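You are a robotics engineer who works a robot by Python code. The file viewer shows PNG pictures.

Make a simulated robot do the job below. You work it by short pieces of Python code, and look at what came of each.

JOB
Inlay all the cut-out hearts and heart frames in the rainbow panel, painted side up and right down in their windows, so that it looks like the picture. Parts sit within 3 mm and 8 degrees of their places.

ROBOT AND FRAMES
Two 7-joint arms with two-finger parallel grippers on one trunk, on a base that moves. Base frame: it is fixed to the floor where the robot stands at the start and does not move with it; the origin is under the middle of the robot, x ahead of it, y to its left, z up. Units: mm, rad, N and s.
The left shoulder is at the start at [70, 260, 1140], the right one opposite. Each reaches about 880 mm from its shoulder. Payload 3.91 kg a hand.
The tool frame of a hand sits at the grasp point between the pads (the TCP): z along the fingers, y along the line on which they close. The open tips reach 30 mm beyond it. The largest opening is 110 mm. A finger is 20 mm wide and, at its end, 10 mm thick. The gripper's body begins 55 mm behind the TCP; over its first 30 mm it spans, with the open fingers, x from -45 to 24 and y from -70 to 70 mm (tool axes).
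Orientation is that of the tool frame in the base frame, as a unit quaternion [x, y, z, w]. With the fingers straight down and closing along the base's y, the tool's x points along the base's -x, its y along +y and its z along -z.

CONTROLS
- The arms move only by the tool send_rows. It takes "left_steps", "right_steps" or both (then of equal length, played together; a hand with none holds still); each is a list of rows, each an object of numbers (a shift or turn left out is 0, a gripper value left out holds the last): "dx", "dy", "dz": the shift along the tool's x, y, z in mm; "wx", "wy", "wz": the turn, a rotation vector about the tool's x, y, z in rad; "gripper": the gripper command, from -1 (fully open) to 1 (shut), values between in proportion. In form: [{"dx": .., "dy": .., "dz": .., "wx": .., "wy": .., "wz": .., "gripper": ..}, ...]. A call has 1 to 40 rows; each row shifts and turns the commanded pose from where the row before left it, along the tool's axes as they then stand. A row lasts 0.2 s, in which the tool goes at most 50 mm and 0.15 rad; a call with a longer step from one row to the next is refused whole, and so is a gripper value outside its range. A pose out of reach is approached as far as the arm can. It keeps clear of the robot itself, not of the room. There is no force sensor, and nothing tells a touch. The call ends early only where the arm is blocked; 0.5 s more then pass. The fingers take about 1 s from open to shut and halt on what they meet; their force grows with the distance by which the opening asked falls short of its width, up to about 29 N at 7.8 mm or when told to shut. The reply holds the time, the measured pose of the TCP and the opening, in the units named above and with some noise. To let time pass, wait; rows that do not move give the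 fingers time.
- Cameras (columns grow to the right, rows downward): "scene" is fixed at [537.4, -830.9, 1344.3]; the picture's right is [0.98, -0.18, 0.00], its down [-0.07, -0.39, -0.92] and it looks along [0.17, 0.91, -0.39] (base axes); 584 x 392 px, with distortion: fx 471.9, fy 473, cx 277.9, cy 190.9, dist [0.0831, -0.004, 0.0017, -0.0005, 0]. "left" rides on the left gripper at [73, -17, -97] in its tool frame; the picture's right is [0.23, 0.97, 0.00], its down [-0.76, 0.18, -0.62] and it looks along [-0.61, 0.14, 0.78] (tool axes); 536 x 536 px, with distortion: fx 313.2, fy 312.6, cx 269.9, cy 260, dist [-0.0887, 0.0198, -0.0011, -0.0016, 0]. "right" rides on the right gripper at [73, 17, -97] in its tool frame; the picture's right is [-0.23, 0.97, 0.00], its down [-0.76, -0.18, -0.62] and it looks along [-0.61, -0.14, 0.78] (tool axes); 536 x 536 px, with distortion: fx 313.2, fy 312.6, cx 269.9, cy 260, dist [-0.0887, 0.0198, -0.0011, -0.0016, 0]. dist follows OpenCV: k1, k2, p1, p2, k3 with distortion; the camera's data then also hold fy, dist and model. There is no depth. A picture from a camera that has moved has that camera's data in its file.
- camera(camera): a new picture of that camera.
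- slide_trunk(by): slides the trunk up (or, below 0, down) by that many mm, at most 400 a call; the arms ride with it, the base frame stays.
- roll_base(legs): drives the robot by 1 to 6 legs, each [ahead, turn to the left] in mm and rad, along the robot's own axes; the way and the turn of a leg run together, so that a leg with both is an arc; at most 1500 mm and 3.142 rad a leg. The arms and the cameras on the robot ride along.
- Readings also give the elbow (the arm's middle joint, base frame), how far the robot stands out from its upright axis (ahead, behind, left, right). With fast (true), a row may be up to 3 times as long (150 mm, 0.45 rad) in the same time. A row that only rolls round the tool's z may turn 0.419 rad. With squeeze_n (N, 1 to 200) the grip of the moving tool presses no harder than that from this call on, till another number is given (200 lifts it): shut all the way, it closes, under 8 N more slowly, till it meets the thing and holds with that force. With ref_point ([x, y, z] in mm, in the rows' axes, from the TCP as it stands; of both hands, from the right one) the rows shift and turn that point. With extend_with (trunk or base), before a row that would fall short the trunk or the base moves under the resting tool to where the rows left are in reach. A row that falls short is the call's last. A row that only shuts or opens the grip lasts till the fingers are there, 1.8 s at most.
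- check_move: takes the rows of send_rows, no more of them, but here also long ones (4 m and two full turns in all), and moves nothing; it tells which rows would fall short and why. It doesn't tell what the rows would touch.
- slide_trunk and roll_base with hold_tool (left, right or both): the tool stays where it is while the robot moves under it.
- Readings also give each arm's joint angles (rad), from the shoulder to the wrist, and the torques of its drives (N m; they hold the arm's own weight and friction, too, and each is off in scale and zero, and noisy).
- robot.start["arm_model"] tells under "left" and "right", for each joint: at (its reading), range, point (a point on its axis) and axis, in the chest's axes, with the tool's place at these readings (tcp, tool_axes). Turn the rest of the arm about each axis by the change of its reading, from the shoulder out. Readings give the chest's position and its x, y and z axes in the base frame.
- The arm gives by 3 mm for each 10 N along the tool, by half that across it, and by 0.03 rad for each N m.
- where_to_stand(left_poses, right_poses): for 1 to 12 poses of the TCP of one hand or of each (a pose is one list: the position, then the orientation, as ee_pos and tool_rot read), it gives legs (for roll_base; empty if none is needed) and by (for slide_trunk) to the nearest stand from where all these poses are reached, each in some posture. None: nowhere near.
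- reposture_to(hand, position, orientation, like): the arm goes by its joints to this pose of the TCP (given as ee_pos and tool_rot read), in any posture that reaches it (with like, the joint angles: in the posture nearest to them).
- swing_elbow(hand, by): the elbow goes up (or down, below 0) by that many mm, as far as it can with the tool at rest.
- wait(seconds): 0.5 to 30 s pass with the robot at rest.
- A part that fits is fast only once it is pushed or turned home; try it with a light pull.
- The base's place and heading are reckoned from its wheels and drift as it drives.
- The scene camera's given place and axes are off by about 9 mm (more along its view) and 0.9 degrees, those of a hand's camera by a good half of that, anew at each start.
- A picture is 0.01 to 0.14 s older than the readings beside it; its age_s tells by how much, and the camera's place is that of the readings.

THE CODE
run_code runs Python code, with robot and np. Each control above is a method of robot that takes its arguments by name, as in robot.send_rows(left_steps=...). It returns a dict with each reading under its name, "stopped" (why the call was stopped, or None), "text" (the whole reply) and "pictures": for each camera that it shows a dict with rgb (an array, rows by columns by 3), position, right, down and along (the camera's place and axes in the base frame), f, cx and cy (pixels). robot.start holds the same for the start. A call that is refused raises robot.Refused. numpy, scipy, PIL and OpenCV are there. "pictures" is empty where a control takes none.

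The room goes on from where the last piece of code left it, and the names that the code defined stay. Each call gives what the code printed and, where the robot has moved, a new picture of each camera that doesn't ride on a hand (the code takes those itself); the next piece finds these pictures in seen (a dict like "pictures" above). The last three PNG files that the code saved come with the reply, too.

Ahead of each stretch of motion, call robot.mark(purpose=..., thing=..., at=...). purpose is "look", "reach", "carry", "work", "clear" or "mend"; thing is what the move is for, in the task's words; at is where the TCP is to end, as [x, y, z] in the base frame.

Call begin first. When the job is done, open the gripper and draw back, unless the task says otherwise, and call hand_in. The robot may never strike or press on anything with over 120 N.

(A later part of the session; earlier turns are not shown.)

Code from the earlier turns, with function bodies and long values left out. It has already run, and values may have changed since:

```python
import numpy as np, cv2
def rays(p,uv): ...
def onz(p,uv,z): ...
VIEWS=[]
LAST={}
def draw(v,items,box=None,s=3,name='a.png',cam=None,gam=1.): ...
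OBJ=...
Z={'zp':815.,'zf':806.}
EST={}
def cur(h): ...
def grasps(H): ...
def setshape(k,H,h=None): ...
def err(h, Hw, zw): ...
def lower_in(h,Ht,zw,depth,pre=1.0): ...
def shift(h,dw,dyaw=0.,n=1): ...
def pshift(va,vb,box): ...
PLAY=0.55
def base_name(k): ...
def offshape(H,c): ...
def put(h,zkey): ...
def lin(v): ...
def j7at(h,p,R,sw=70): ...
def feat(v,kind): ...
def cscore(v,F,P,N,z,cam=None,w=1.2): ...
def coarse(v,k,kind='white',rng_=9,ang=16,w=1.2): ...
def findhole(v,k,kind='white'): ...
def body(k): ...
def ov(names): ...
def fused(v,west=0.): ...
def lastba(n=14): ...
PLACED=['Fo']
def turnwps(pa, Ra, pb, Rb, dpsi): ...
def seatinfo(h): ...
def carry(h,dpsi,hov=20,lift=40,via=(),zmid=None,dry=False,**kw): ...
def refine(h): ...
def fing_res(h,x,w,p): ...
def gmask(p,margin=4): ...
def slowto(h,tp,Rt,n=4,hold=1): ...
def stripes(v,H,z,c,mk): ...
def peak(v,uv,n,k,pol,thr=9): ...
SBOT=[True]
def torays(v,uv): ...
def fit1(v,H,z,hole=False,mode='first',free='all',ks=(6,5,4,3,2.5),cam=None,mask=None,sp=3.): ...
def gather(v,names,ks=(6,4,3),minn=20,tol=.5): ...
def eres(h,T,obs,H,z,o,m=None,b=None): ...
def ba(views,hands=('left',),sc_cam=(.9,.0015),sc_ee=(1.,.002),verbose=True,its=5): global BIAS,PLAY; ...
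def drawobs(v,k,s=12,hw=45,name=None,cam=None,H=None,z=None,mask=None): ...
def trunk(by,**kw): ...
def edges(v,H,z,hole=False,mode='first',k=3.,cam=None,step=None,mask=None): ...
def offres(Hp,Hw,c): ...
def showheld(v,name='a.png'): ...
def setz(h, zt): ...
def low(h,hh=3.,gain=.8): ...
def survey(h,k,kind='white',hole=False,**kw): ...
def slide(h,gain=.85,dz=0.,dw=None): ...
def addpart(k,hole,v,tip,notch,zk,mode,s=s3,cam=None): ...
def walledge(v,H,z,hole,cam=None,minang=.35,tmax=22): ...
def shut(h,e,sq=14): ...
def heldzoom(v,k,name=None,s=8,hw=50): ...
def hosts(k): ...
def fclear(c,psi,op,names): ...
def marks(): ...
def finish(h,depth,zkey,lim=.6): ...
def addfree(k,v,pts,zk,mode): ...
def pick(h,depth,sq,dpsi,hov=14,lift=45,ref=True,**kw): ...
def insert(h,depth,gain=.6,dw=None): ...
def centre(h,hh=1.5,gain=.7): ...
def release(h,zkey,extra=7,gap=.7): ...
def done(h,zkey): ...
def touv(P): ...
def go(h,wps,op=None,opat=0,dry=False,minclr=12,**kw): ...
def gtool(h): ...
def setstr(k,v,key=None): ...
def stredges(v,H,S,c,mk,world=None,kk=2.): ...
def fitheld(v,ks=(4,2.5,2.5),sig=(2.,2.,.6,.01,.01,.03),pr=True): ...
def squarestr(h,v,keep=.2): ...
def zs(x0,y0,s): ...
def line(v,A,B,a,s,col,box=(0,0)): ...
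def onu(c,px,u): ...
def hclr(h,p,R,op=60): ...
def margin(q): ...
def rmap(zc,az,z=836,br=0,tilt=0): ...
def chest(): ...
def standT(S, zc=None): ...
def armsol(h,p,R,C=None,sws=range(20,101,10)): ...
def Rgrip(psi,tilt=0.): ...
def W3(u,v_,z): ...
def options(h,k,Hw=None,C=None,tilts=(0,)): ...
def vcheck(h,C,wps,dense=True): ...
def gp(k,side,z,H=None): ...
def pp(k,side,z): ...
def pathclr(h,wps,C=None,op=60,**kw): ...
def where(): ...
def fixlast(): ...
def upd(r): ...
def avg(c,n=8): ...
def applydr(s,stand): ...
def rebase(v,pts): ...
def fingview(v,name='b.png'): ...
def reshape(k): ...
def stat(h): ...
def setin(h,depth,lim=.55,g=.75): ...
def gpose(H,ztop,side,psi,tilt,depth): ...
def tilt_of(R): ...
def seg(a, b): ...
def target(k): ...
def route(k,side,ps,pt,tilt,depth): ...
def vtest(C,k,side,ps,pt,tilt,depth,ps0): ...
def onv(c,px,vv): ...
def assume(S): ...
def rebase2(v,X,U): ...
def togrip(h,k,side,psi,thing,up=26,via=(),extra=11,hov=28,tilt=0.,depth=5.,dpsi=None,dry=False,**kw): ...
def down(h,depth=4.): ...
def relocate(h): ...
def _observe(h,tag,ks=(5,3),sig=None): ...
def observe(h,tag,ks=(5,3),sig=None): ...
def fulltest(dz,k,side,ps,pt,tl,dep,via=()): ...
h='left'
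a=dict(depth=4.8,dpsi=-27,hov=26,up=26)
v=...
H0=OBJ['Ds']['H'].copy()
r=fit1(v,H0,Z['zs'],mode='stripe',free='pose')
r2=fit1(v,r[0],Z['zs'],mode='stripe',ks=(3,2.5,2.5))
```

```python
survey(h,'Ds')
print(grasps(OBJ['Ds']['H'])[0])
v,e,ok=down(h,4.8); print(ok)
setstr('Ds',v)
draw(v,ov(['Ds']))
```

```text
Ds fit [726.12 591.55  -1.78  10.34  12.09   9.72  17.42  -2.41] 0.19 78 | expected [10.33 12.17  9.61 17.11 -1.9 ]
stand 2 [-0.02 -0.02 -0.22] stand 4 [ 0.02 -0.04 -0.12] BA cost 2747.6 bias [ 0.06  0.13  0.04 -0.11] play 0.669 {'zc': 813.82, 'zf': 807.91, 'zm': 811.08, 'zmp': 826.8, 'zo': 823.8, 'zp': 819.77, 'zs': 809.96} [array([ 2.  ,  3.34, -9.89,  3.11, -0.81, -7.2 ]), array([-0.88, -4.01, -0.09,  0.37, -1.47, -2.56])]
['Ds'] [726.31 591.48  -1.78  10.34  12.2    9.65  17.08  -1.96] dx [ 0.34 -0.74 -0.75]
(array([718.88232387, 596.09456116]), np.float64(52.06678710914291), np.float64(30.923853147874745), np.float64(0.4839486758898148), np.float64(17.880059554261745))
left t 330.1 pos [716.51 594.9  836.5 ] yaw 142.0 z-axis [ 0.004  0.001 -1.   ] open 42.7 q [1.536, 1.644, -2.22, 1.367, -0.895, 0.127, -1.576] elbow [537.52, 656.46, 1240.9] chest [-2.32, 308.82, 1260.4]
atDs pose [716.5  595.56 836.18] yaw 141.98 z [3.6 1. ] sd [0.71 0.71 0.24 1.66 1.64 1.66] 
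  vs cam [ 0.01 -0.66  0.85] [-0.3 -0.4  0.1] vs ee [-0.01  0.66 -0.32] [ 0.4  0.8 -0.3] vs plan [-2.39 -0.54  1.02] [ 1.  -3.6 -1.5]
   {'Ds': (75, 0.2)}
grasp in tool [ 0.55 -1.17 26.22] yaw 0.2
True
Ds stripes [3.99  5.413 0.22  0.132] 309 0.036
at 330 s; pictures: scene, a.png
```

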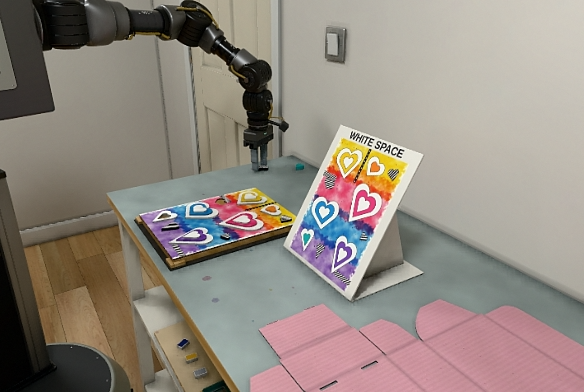

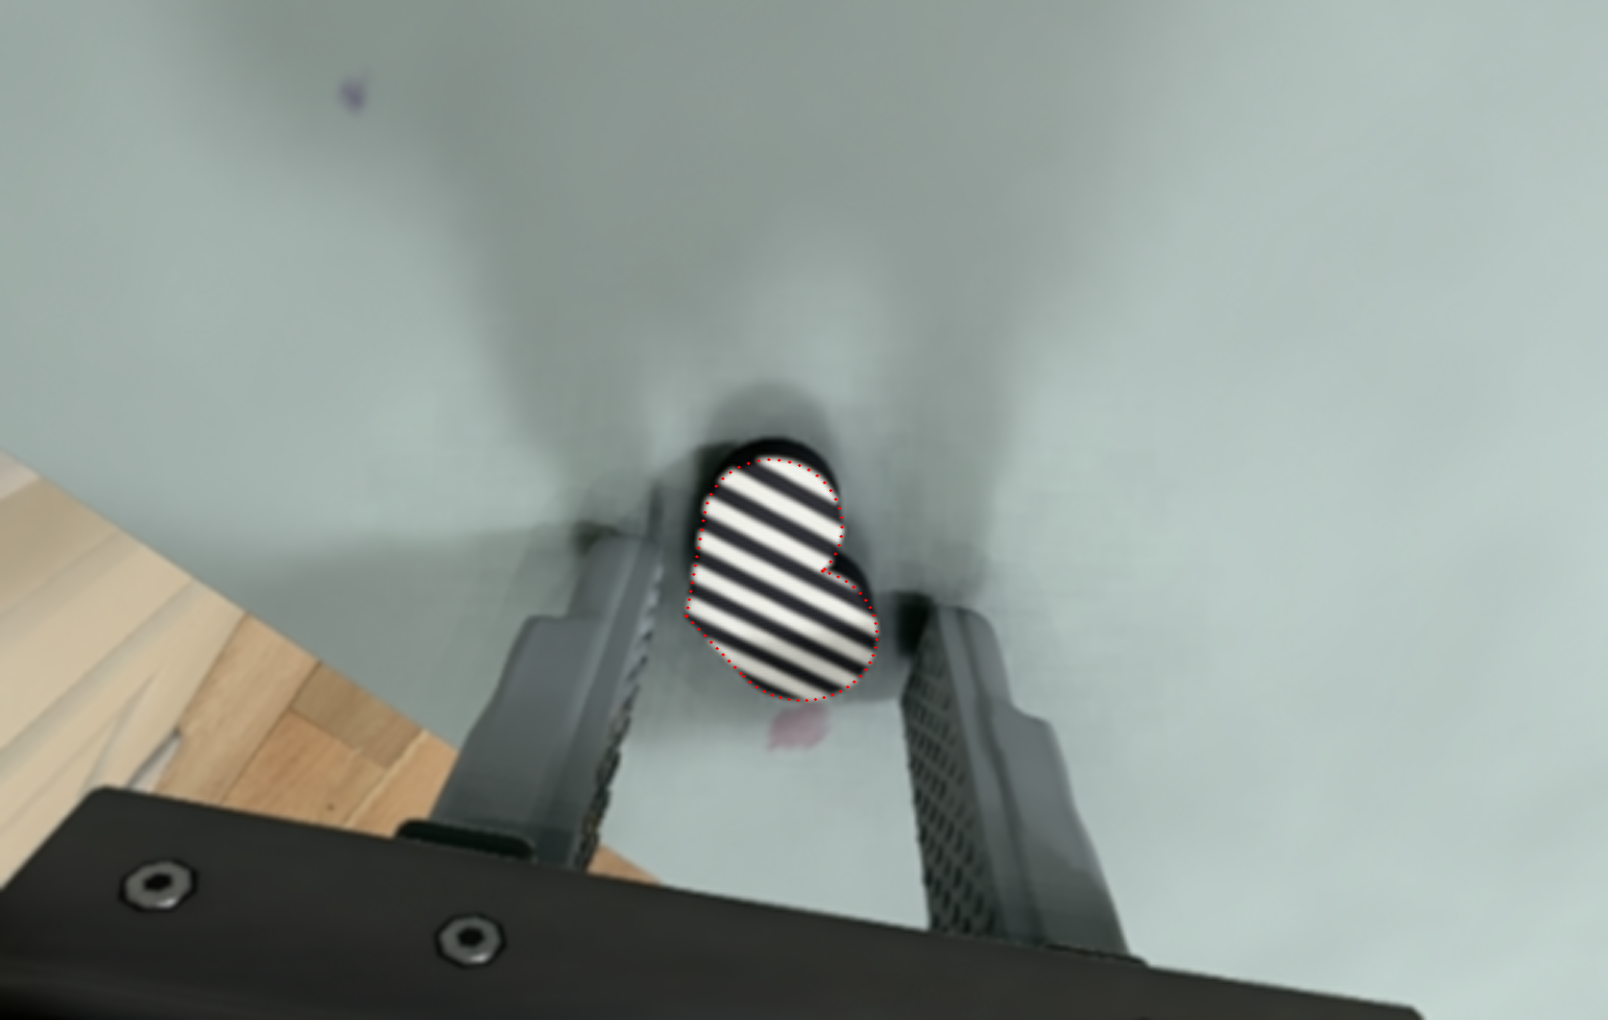

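```python
v=shut(h,e,12); SBOT[0]=False
print(gtool(h),LAST['left_opening'])
print(carry(h,111,hov=13,lift=45,dry=True))
showheld(v)
```

```text
left t 331.4 pos [717.21 595.61 833.4 ] yaw 142.0 z-axis [ 0.003  0.001 -1.   ] open 30.6 q [1.529, 1.637, -2.225, 1.361, -0.883, 0.134, -1.573] elbow [539.22, 657.67, 1240.2] chest [-2.22, 308.82, 1260.4]
held: shift [-0.24  1.26 -0.65] rot [ 0.4 -0.2 12.6] n 350 e80 0.11 t [ 8.95 -0.79 24.58]
width 30.92
gripDs pose [716.9  595.66 834.13] yaw 142.04 z [2.6 1.3] sd [0.71 0.71 0.71 1.66 1.66 1.66] 
  vs cam [ 0.31 -0.05 -0.73] [-0.   0.  -0.3] vs ee [-0.31  0.05  0.73] [ 0.  -0.1  0.6] vs plan [ 0.4   0.1  -1.03] [0.2 1.  0.9]
   {}
top in tool by landmarks 24.18 (0 points)
(array([ 0.29,  0.04, 24.45]), np.float64(0.5598258655477935)) 30.6
clearance stand 205 wall 89
17 every row is in reach
True
at 331 s; pictures: scene, a.png
```

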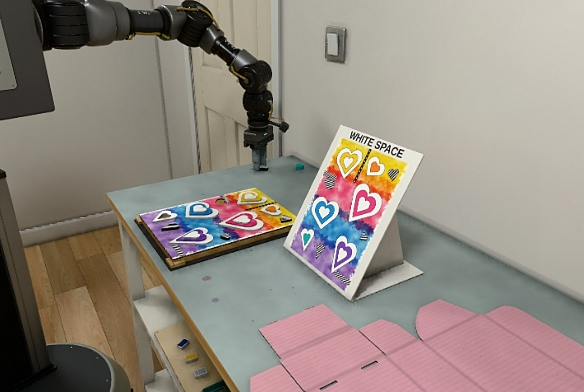

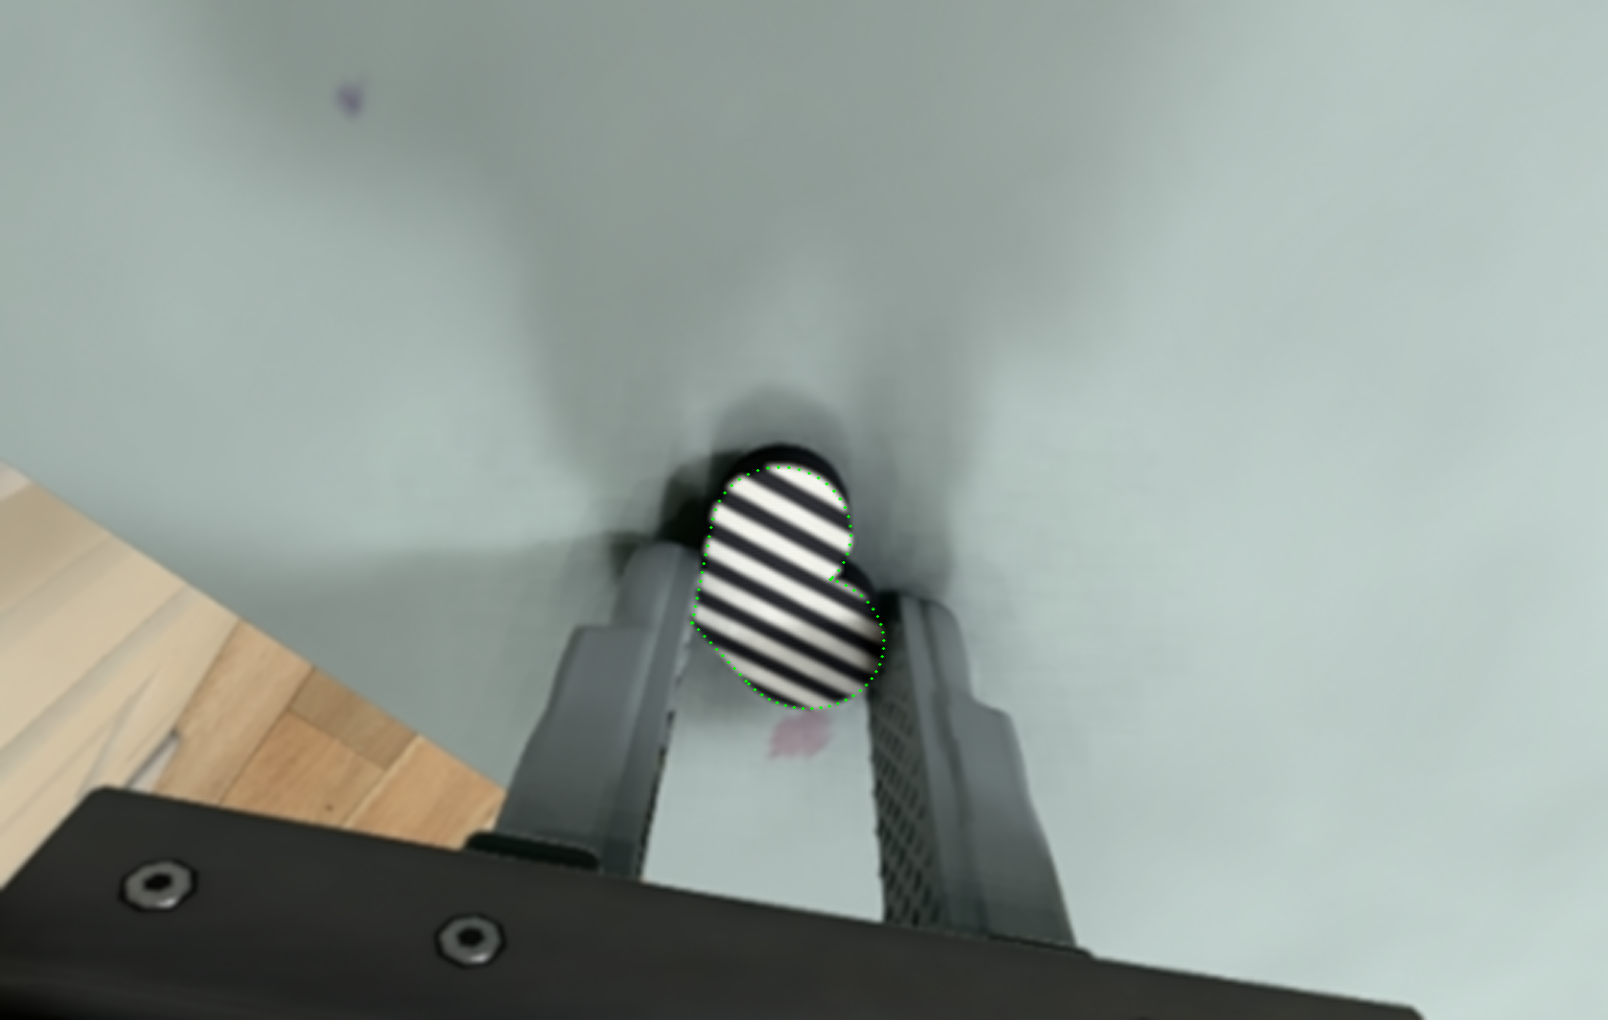

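```python
v,Ht=carry(h,111,hov=13,lift=48); print(stat(h),gtool(h)); showheld(v)
```

```text
left t 335.6 pos [575.17 312.87 868.2 ] yaw -107.2 z-axis [-0.006 -0.002 -1.   ] open 30.5 q [1.443, 1.239, -1.957, 2.042, -1.126, -0.255, 1.346] elbow [608.43, 522.58, 1235.3] chest [-1.72, 308.12, 1267.9]
held: shift [ 0.02 -0.05  0.  ] rot [ 0.1  0.  -0.5] n 335 e80 0.11 t [ 9.02 -0.84 24.48]
overDs pose [575.36 312.66 867.89] yaw -107.06 z [-4.7 -4.8] sd [0.05 0.05 0.05 0.83 0.53 0.3 ] 
  vs cam [-0.19 -1.04  0.07] [-1.1 -1.1 -0.3] vs ee [ 0.19 -0.21 -0.31] [-2.9 -1.3  3. ] vs plan [-0.55 -0.67  0.67] [-8.  3. -0.]
   {'wD': (32, 0.2), 'Fo': (106, 0.12), 'Bo': (112, 0.11), 'Ao': (232, 0.1)}
err xy [-0.69 -0.91] yaw 0.03 h 13.59 (13.43..13.76) gap min -0.51 (play 0.65, misfit 0.04)
{'e': array([-0.69058348, -0.91075062]), 'h': np.float64(13.586414594851817), 'hmax': np.float64(13.761952076852822), 'over': np.float64(1.156257507391848), 'cl': np.float64(0.6512544949931789)} (array([ 0.31,  0.  , 24.46]), np.float64(0.5312927849854958))
at 336 s; pictures: scene, a.png
```

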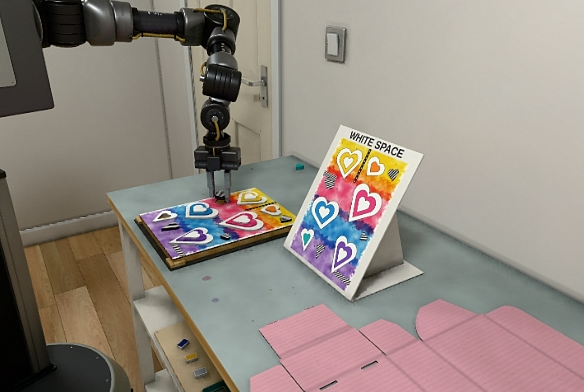

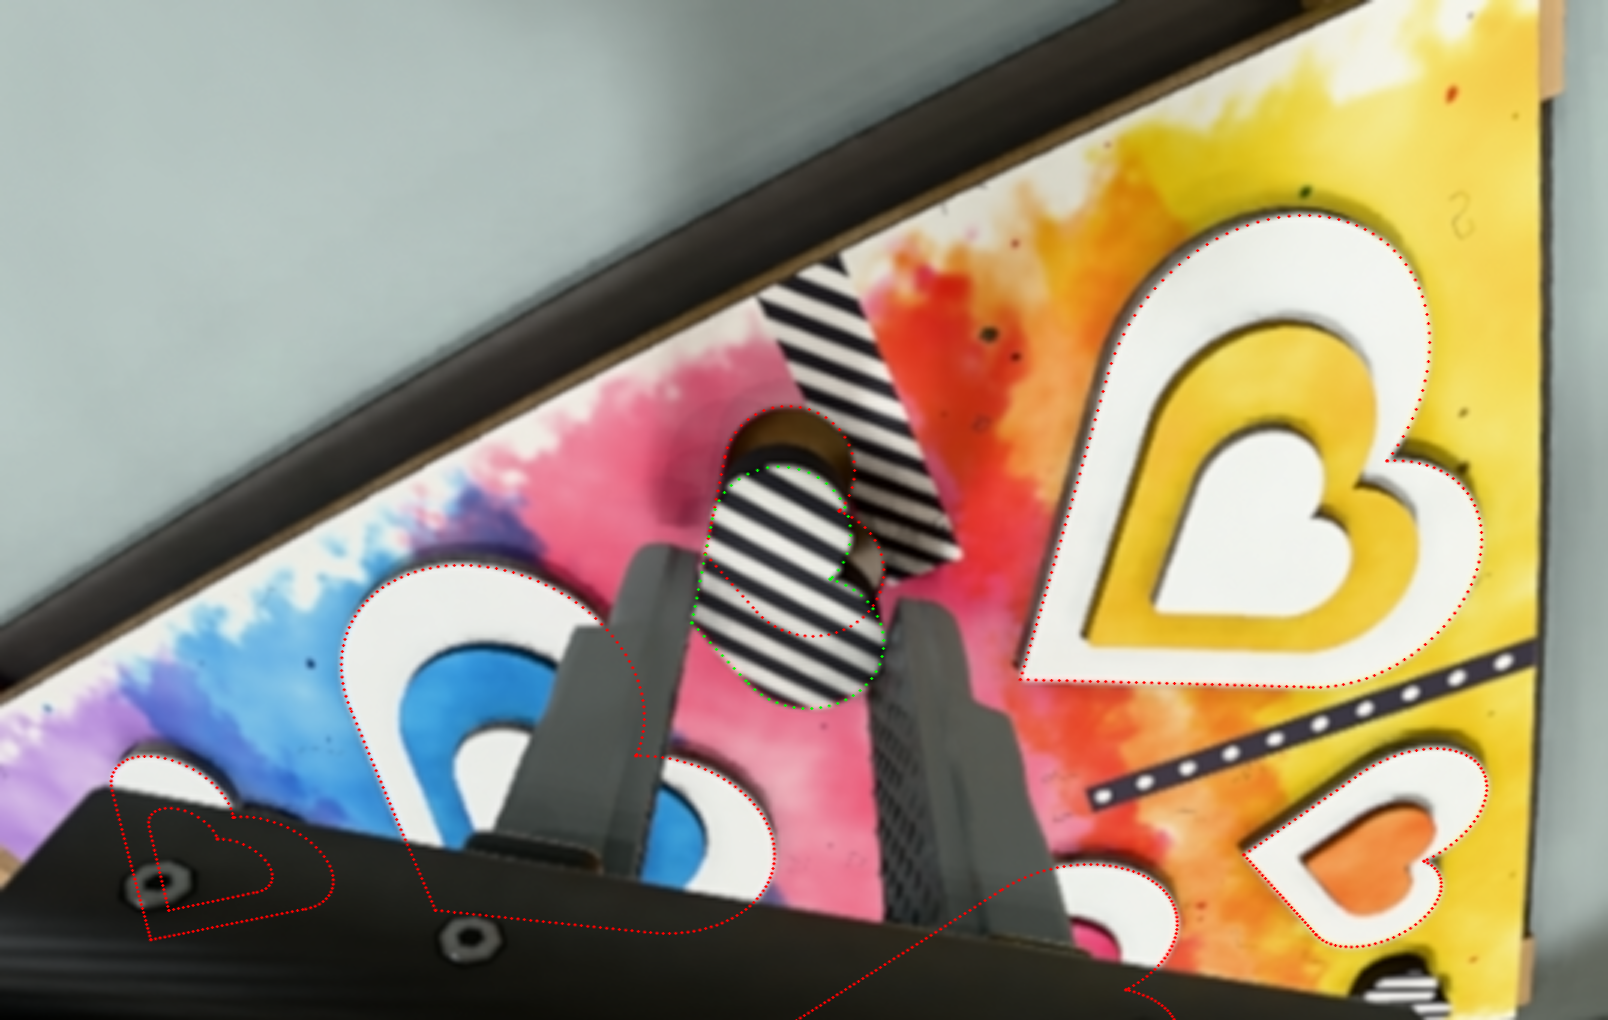

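```python
v,ok=setin(h,2.3,lim=.5,g=.6); print(ok,stat(h)); showheld(v)
```

```text
held: shift [0. 0. 0.] rot [ 0.1 -0.1 -0.4] n 341 e80 0.10 t [ 9.02 -0.84 24.48]
lowDs pose [575.67 312.52 857.01] yaw -107.06 z [-3.6  3.6] sd [0.05 0.04 0.04 0.87 0.55 0.32] 
  vs cam [-0.58 -0.37 -0.18] [-0.7  0.6  0.8] vs ee [-1.6   0.64  0.11] [-2.4  1.7  0.2] vs plan [-0.04 -0.53 -0.21] [3.7 0.7 0.3]
   {'Fo': (93, 0.12), 'Bo': (101, 0.08), 'Ao': (238, 0.12)}
err xy [-0.34 -0.76] yaw 0.05 h 2.79 (2.76..2.82) gap min -0.20 (play 0.65, misfit 0.04)
held: shift [ 0. -0. -0.] rot [ 0.  -0.1 -0.2] n 340 e80 0.11 t [ 9.02 -0.85 24.48]
cenDs pose [576.36 314.11 856.12] yaw -107.07 z [-3.4  4. ] sd [0.05 0.04 0.05 0.89 0.55 0.33] 
  vs cam [-0.75 -1.56  0.69] [-1.2  0.2 -0.4] vs ee [-0.4   0.73 -0.28] [-2.   1.4  0.1] vs plan [0.45 1.06 0.3 ] [ 0.4 -0.3 -0.1]
   {'Fo': (86, 0.1), 'Bo': (95, 0.08), 'Ao': (238, 0.1)}
err xy [0.36 0.85] yaw 0.05 h 1.90 (1.87..1.93) gap min -0.27 (play 0.65, misfit 0.04)
held: shift [ 0. -0. -0.] rot [ 0.  -0.1 -0.1] n 338 e80 0.10 t [ 9.02 -0.85 24.48]
cenDs pose [576.27 313.04 855.96] yaw -107.08 z [-3.3  3.5] sd [0.05 0.04 0.04 0.88 0.55 0.32] 
  vs cam [-0.07 -0.08 -0.82] [-1.   0.9  1.5] vs ee [-0.09 -0.64 -1.64] [-2.5  1.4 -0.1] vs plan [ 0.16 -0.48  0.14] [-0.5 -0.  -0.2]
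   {'Fo': (88, 0.11), 'Bo': (98, 0.09), 'Ao': (239, 0.11)}
err xy [ 0.26 -0.24] yaw 0.04 h 1.73 (1.71..1.76) gap min 0.29 (play 0.65, misfit 0.04)
held: shift [-0.01  0.01  0.03] rot [ 0.4 -2.1 -0.5] n 344 e80 0.10 t [ 9.01 -0.84 24.51]
inDs pose [575.9  313.18 852.  ] yaw -107.09 z [-3.3  3.9] sd [0.05 0.04 0.04 0.86 0.53 0.32] 
  vs cam [ 0.61  0.04 -0.34] [-0.  -0.8 -0.4] vs ee [-0.07  1.2  -0.2 ] [-2.1  1.3 -0.3] vs plan [-0.24  0.02  0.07] [ 0.3 -0.1 -0.2]
   {'Fo': (85, 0.09), 'Bo': (92, 0.09), 'Ao': (245, 0.09)}
err xy [-0.11 -0.13] yaw 0.06 h -2.25 (-2.30..-2.20) gap min 0.48 (play 0.65, misfit 0.04)
True {'e': array([-0.10554831, -0.12609915]), 'h': np.float64(-2.254539683189023), 'hmax': np.float64(-2.2024833739426413), 'over': np.float64(0.17451521474393794), 'cl': np.float64(0.6512544949931789)}
at 340 s; pictures: scene, a.png
```

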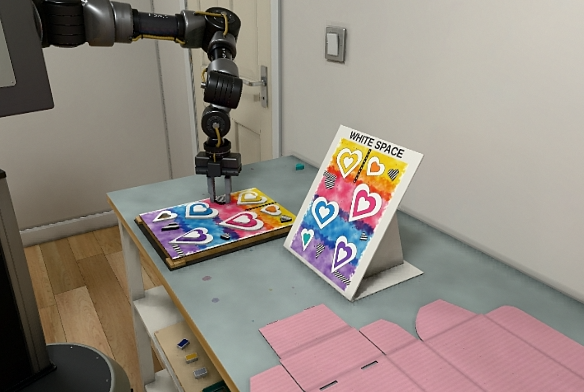

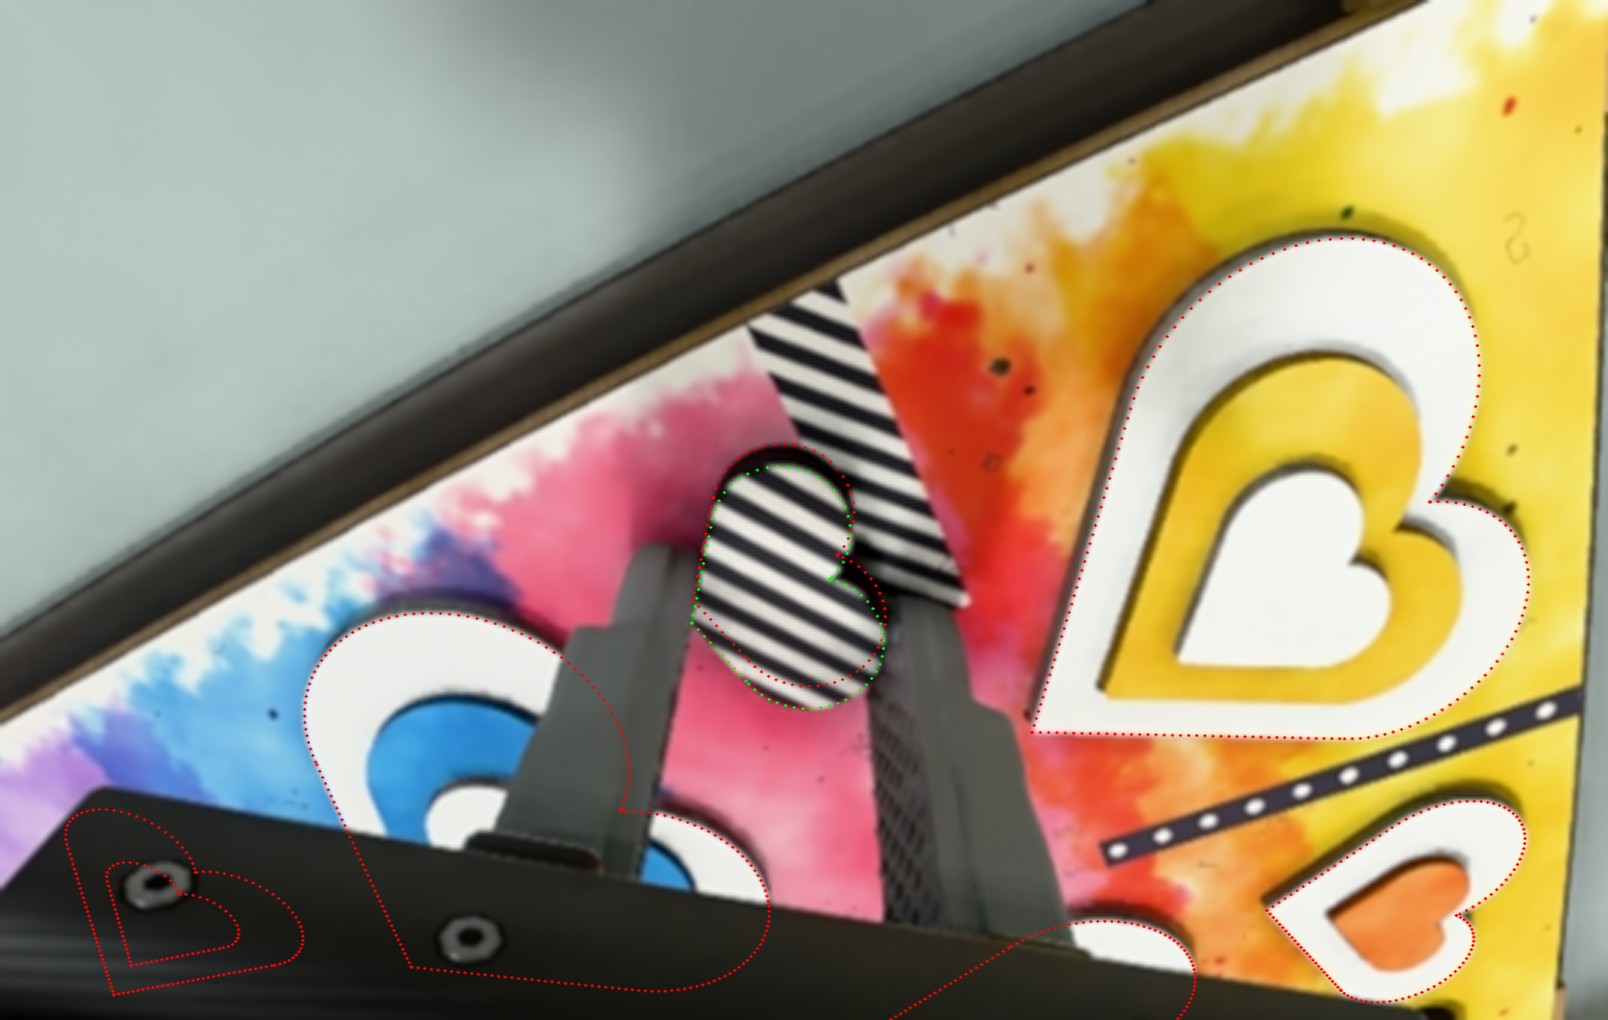

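```python
v=release(h,'zsp'); print(stat(h)); showheld(v)
```

```text
left t 341.1 pos [576.76 314.18 850.7 ] yaw -107.1 z-axis [-0.002  0.006 -1.   ] open 37.3 q [1.398, 1.22, -1.963, 2.007, -1.086, -0.276, 1.321] elbow [609.15, 515.88, 1229.4] chest [-1.92, 308.12, 1267.9]
held: shift [-0.18  0.04  0.45] rot [ 0.7 -1.4  2.5] n 374 e80 0.11 t [ 8.83 -0.8  25.26]
relDs pose [575.71 313.68 850.69] yaw -107.10 z [-2.5  2.8] sd [0.05 0.04 0.04 0.88 0.54 0.33] 
  vs cam [-0.21 -0.07  0.09] [-0.  -0.8  0.2] vs ee [-1.05 -0.5  -0.01] [-3.2  0.6 -0.4] vs plan [-0.19  0.5  -0.26] [-1.  -0.7 -0.1]
   {'Fo': (81, 0.12), 'Bo': (90, 0.06), 'Ao': (236, 0.11)}
err xy [-0.27  0.16] yaw -0.09 h -4.32 (-4.36..-4.27) gap min 0.33 (play 0.65, misfit 0.04)
top over expected -0.71
{'e': array([-0.27170959,  0.16345826]), 'h': np.float64(-4.315307843088931), 'hmax': np.float64(-4.268786015551768), 'over': np.float64(0.31923192639781584), 'cl': np.float64(0.6512544949931789)}
at 341 s; pictures: scene, a.png
```

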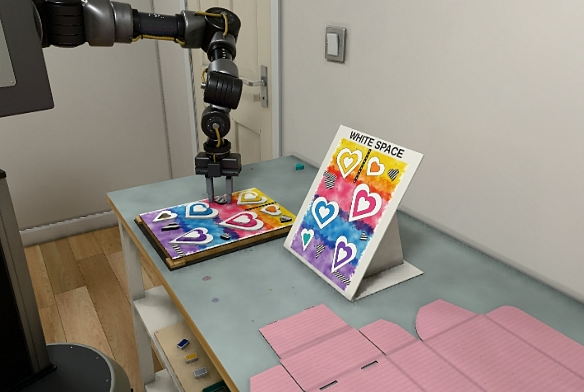

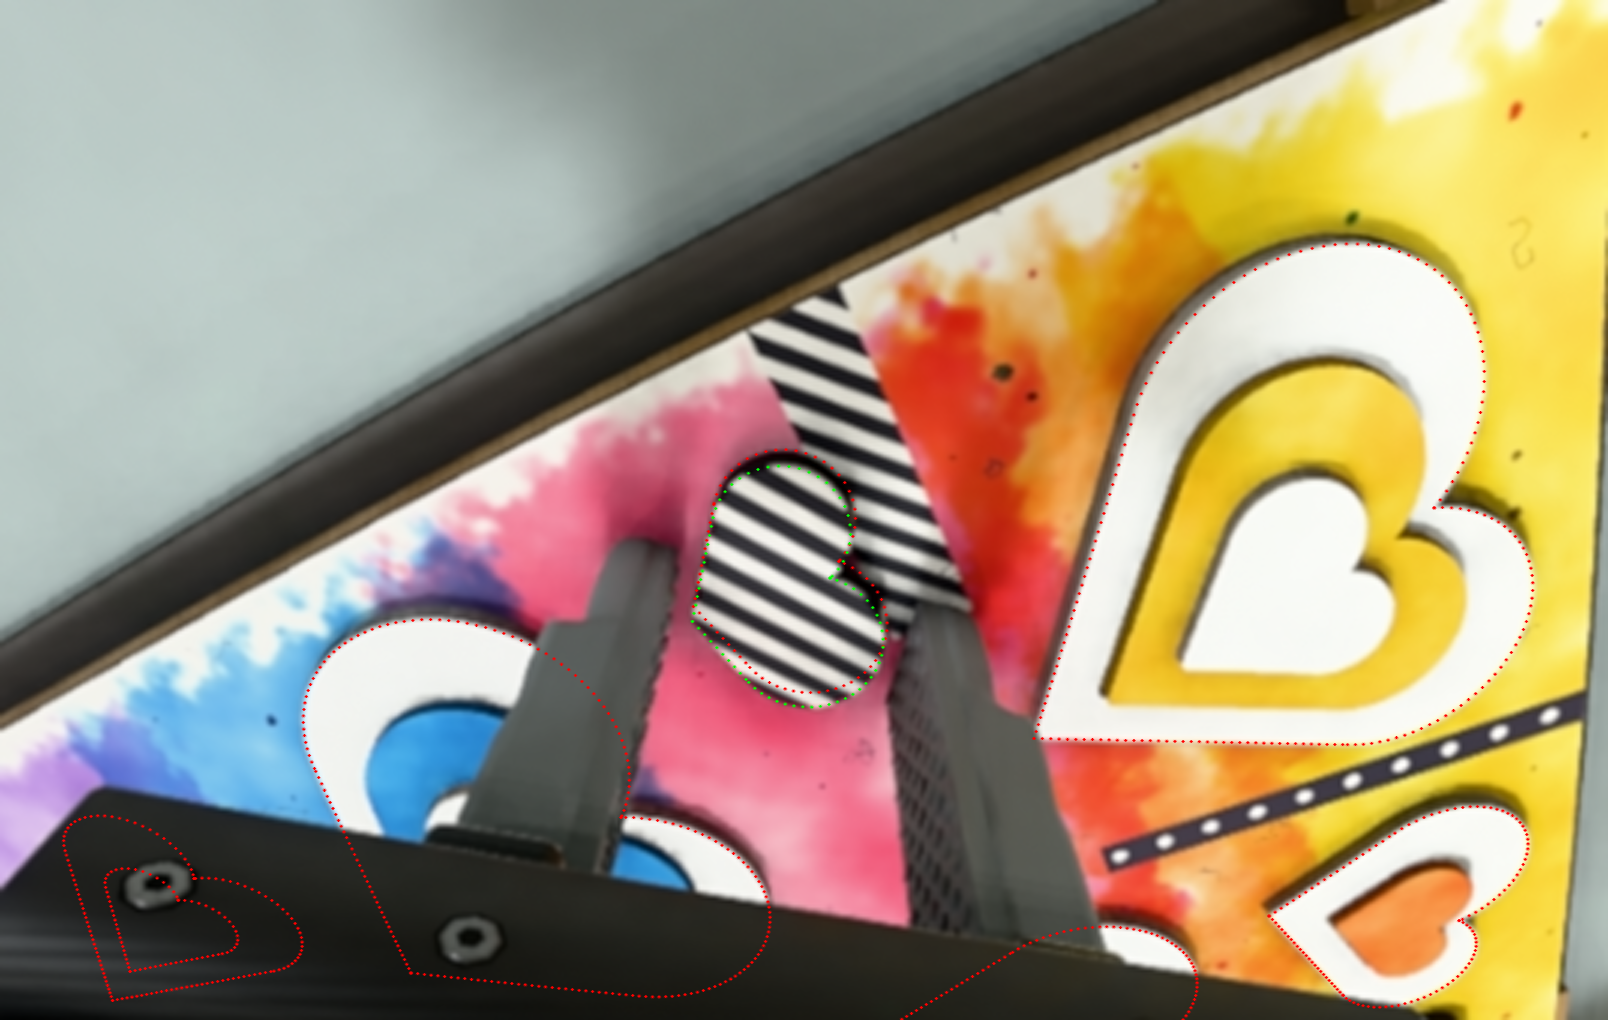

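```python
done(h,'zsp'); SBOT[0]=True
print(OBJ['Hm']['H'].round(2),OBJ['Ho_in']['H'].round(2),offshape(OBJ['Ho_in']['H'],PLAY).round(2))
options(h,'Hm',tilts=(16,20))
for T in (18,20,22):
    print(T,togrip(h,'Hm',0,-109,'teal heart',tilt=T,depth=7.,dpsi=-2,hov=22,up=28,minclr=8,dry=True))
    p,R,ps,g=gpose(OBJ['Hm']['H'],Z['zm'],0,-109,T,7.)
    Ht=OBJ['Hm']['H'].copy(); Ht[:3]=OBJ['Ho_in']['H'][:3]
    p2,R2,ps2,g2=gpose(Ht,Z['zmp']+5,0,-109,T,7.)
    p0,R0_=cur(h); Z1=np.array([0,0,1.])
    wps=[(p0+28*Z1,R0_),(p+40*Z1,R),(p,R),(p+48*Z1,R),(p2+36*Z1,R2),(p2,R2)]
    print(p.round(0),p2.round(0),go(h,wps,dry=True,minclr=8))
```

```text
[850.23 586.02   0.63   7.07   7.99   6.48  26.45  -3.35] [437.79 255.33   0.63   7.71   8.64   6.46  27.79  -3.47] [437.79 255.33   0.63   7.05   7.97   6.46  26.44  -3.34]
Hm side 0 w 25.7 foot 20/27 psi -109->-109 tilt 16 | r 623 j7 0.00 sw 30-80 arm 351 hand 312/11 | r 257 j7 2.20 sw 50-70 arm 320 hand 260/512 [(19.2, 'Fo')]
Hm side 0 w 25.7 foot 20/27 psi -109->-109 tilt 20 | r 622 j7 -0.05 sw 30-100 arm 337 hand 292/15 | r 258 j7 2.24 sw 40-60 arm 328 hand 258/518 [(19.2, 'Fo')]
Hm side 0 w 25.7 foot 20/27 psi 71->71 tilt 16 | r 632 NO hand 382/-58 | r 251 j7 -1.68 sw 50-100 arm 374 hand 275/426 [(19.2, 'Fo')]
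Hm side 0 w 25.7 foot 20/27 psi 71->71 tilt 20 | r 633 NO hand 391/-71 | r 251 j7 -1.82 sw 50-100 arm 381 hand 276/413 [(19.2, 'Fo')]
Hm side 1 w 26.9 foot 20/25 psi 12->12 tilt 16 | r 635 NO hand 400/-86 | r 256 j7 -2.61 sw 50-90 arm 329 hand 254/398 [(21.4, 'Is')]
Hm side 1 w 26.9 foot 20/25 psi 12->12 tilt 20 | r 637 NO hand 401/-107 | r 257 j7 -2.68 sw 50-90 arm 319 hand 248/378 [(21.4, 'Is')]
Hm side 1 w 26.9 foot 20/25 psi -168->-168 tilt 16 | r 618 j7 -0.97 sw 40-100 arm 430 hand 381/-14 | r 246 NO hand 293/486 [(21.4, 'Is')]
Hm side 1 w 26.9 foot 20/25 psi -168->-168 tilt 20 | r 616 j7 -0.94 sw 40-100 arm 435 hand 381/-4 | r 245 j7 -1.41 sw 50-50 arm 349 hand 293/495 [(21.4, 'Is')]
clearance stand 205 wall 11
14 every row is in reach
18 True
clearance stand 206 wall 11
26 every row is in reach
[848. 577. 836.] [435. 246. 856.] True
clearance stand 205 wall 12
14 every row is in reach
20 True
clearance stand 206 wall 12
26 every row is in reach
[847. 576. 836.] [435. 246. 856.] True
clearance stand 205 wall 14
14 every row is in reach
22 True
clearance stand 206 wall 14
26 every row is in reach
[847. 576. 836.] [435. 245. 856.] True
at 341 s; pictures: scene
```

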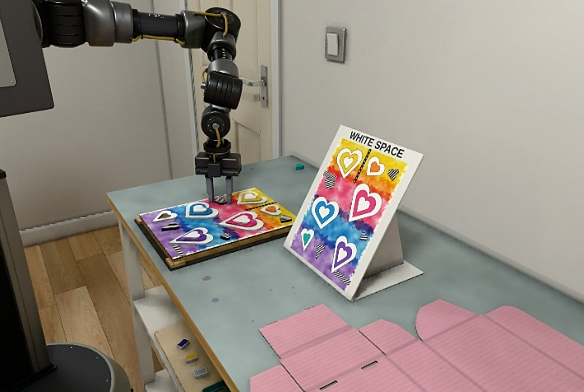

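```python
vv=[u for u in VIEWS if u['tag']=='hovFc'][-1]
print(vv.keys())
im=vv['rgb'] if 'rgb' in vv else vv['img']
g_=np.asarray(im,float).mean(2)
pts=[]
for c in range(165,530,30):
    r0=int(135-(c-150)*0.168)+70
    col=g_[max(r0-90,0):r0+30,c-1:c+2].mean(1); i=np.argmin(col); pts.append((c,i+max(r0-90,0)))
P=onz(vv['cam'],np.array(pts,float),800.)
print(pts); print(touv(np.c_[P[:,:2],np.full(len(P),800.)]).round(1))
p,R,ps,g=gpose(OBJ['Hm']['H'],Z['zm'],0,-109,22,7.)
C=np.array([p+R@[x,y,z] for x in(-45,24) for y in(-70,70) for z in(-55,-85)]); print(touv(C).round(0))
```

```text
dict_keys(['position', 'right', 'down', 'along', 'f', 'cx', 'cy', 'fy', 'dist', 'model', 'age_s', 'rgb', 'hand', 'tag', 'tcp', 'R', 'open', 'q', 'stand', 'T0', 'est', 'cam', 'mask', 'obs', 'dx', '_lin', 'ee'])
[(165, np.int64(132)), (195, np.int64(127)), (225, np.int64(121)), (255, np.int64(181)), (285, np.int64(110)), (315, np.int64(105)), (345, np.int64(170)), (375, np.int64(96)), (405, np.int64(91)), (435, np.int64(87)), (465, np.int64(82)), (495, np.int64(78)), (525, np.int64(74))]
[[1051.9  353.1  800. ]
 [1051.4  335.2  800. ]
 [1051.5  317.1  800. ]
 [1013.8  306.4  800. ]
 [1051.7  280.5  800. ]
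 [1051.7  261.9  800. ]
 [1010.3  249.1  800. ]
 [1051.5  223.3  800. ]
 [1051.9  203.1  800. ]
 [1051.7  182.3  800. ]
 [1052.3  160.7  800. ]
 [1052.3  138.3  800. ]
 [1052.2  115.2  800. ]]
[[ 904.  228.  870.]
 [ 897.  219.  898.]
 [1011.  138.  870.]
 [1004.  129.  898.]
 [ 945.  277.  896.]
 [ 938.  268.  923.]
 [1053.  186.  896.]
 [1045.  178.  923.]]
at 341 s; pictures: none, as the robot has not moved
```

```python
v=VIEWS[-1]; c=v['cam']; t,R=EST[h]
def intool(uv,zt):
    P=onz(c,np.array(uv,float),800.); P=np.c_[P[:,:2],np.full(len(P),800.)]
    o=R.T@(np.array(c['position'])-t); D=(P-np.array(c['position']))@R
    return o+D*((zt-o[2])/D[:,2])[:,None]
for zt in(-55,-60,-65): print(zt,intool([(34,262),(472,336),(250,296),(0,296)],zt).round(1).tolist())
draw(v,[],box=(0,200,536,536),s=3,gam=.5)
p,R_,ps,g=gpose(np.r_[824,648,.71,11.73,10.61,9.55,22.32,-3.62],Z['zc'],1,178,26,9.)
print(touv(np.array([p+R_@[x,y,z] for x in(24,) for y in(-70,70) for z in(-55,-85)])).round(0))
```

```text
-55 [[21.7, -55.3, -55.0], [21.8, 56.6, -55.0], [23.2, -6.2, -55.0], [7.6, -67.1, -55.0]]
-60 [[26.9, -51.3, -60.0], [26.9, 49.8, -60.0], [28.2, -6.9, -60.0], [14.1, -61.9, -60.0]]
-65 [[32.0, -47.3, -65.0], [32.1, 43.0, -65.0], [33.2, -7.6, -65.0], [20.6, -56.8, -65.0]]
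[[1014.  378.  896.]
 [1001.  383.  923.]
 [ 959.  249.  896.]
 [ 947.  254.  923.]]
at 341 s; pictures: a.png
```

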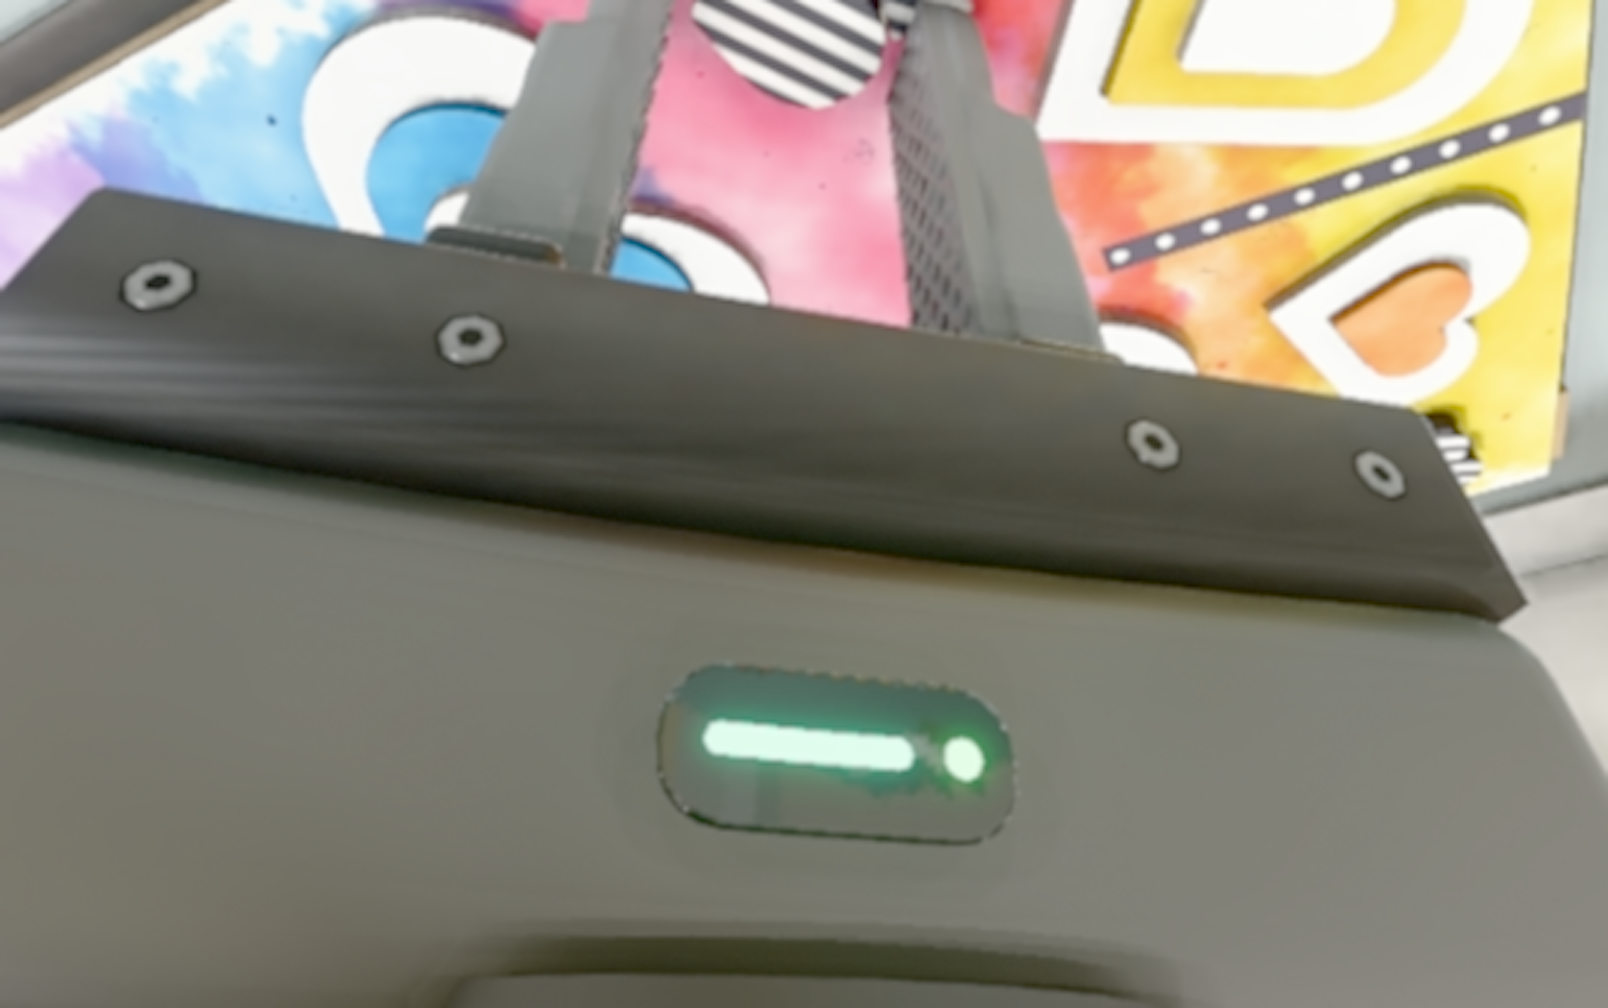

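```python
o=R.T@(np.array(c['position'])-t); d=rays(c,np.array([[509.,401],[472,336],[500,407]]))@R
print((o+d*((22-o[0])/d[:,0])[:,None]).round(1))
for T in (26,28,30,32):
    p,R_,ps,g=gpose(OBJ['Hm']['H'],Z['zm'],0,-109,T,7.5)
    Ht=OBJ['Hm']['H'].copy(); Ht[:3]=OBJ['Ho_in']['H'][:3]
    p2,R2,ps2,g2=gpose(Ht,Z['zmp']+3,0,-109,T,7.5)
    p0,R0_=cur(h); Z1=np.array([0,0,1.])
    wps=[(p0+28*Z1,R0_),(p+40*Z1,R_),(p,R_),(p+48*Z1,R_),(p2+36*Z1,R2),(p2,R2)]
    print(T,'box u',touv(np.array([p+R_@[24,y,-55] for y in(56,70)]))[:,0].round(0),'cam u',touv(np.array([p+R_@[x,y,z] for x,z in((97,-110),(85,-96)) for y in(-40,10)]))[:,0].max().round(0),go(h,wps,dry=True,minclr=8))
```

```text
[[ 22.   56.1 -74.2]
 [ 22.   56.3 -55.2]
 [ 22.   52.3 -75.9]]
clearance stand 206 wall 18
26 every row is in reach
26 box u [1038. 1049.] cam u 1030.0 True
clearance stand 206 wall 19
26 every row is in reach
28 box u [1036. 1047.] cam u 1026.0 True
clearance stand 206 wall 19
26 every row is in reach
30 box u [1034. 1045.] cam u 1022.0 True
clearance stand 206 wall 20
26 every row is in reach
32 box u [1032. 1043.] cam u 1018.0 True
at 341 s; pictures: scene
```

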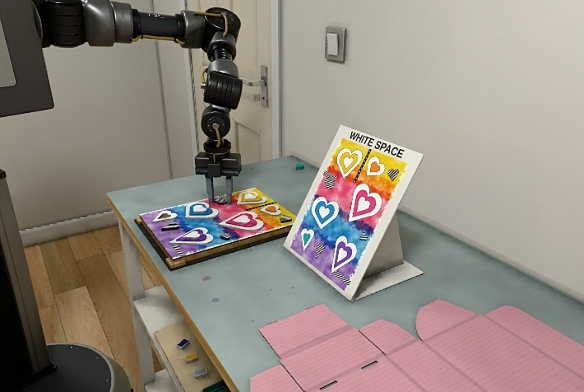

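```python
v=togrip(h,'Hm',0,-109,'teal heart',tilt=26,depth=7.3,dpsi=-2,hov=22,up=28,minclr=8)
survey(h,'Hm','sat',hole=False,rng_=5,ang=8)
```

```text
clearance stand 206 wall 18
left t 344.2 pos [847.08 573.5  866.6 ] yaw -109.1 z-axis [ 0.145  0.414 -0.899] open 37.3 q [1.377, 1.201, -2.129, 0.817, -1.082, -0.01, 0.304] elbow [606.47, 510.57, 1223.3] chest [-2.72, 308.72, 1266.8]
coarse Hm 60.0 [1. 1. 0.]
Hm fit [850.13 585.82   0.64   7.22   8.05   6.35  26.25  -3.  ] 0.22 80 | expected [ 7.07  7.99  6.48 26.45 -3.35]
stand 2 [-0.    0.01 -0.05] stand 4 [-0.04 -0.05  0.04] BA cost 2864.5 bias [ 0.06  0.13  0.04 -0.11] play 0.667 {'zc': 813.83, 'zf': 807.91, 'zm': 811.09, 'zmp': 826.81, 'zo': 823.81, 'zp': 819.77, 'zs': 809.96} [array([ 2.01,  3.33, -9.87,  3.09, -0.94, -7.15]), array([-0.88, -4.01, -0.09,  0.36, -1.45, -2.56])]
['Hm'] [850.19 585.97   0.63   7.08   7.99   6.47  26.43  -3.33] dx [ 1.03 -0.    0.56]
at 344 s; pictures: scene, a.png
```

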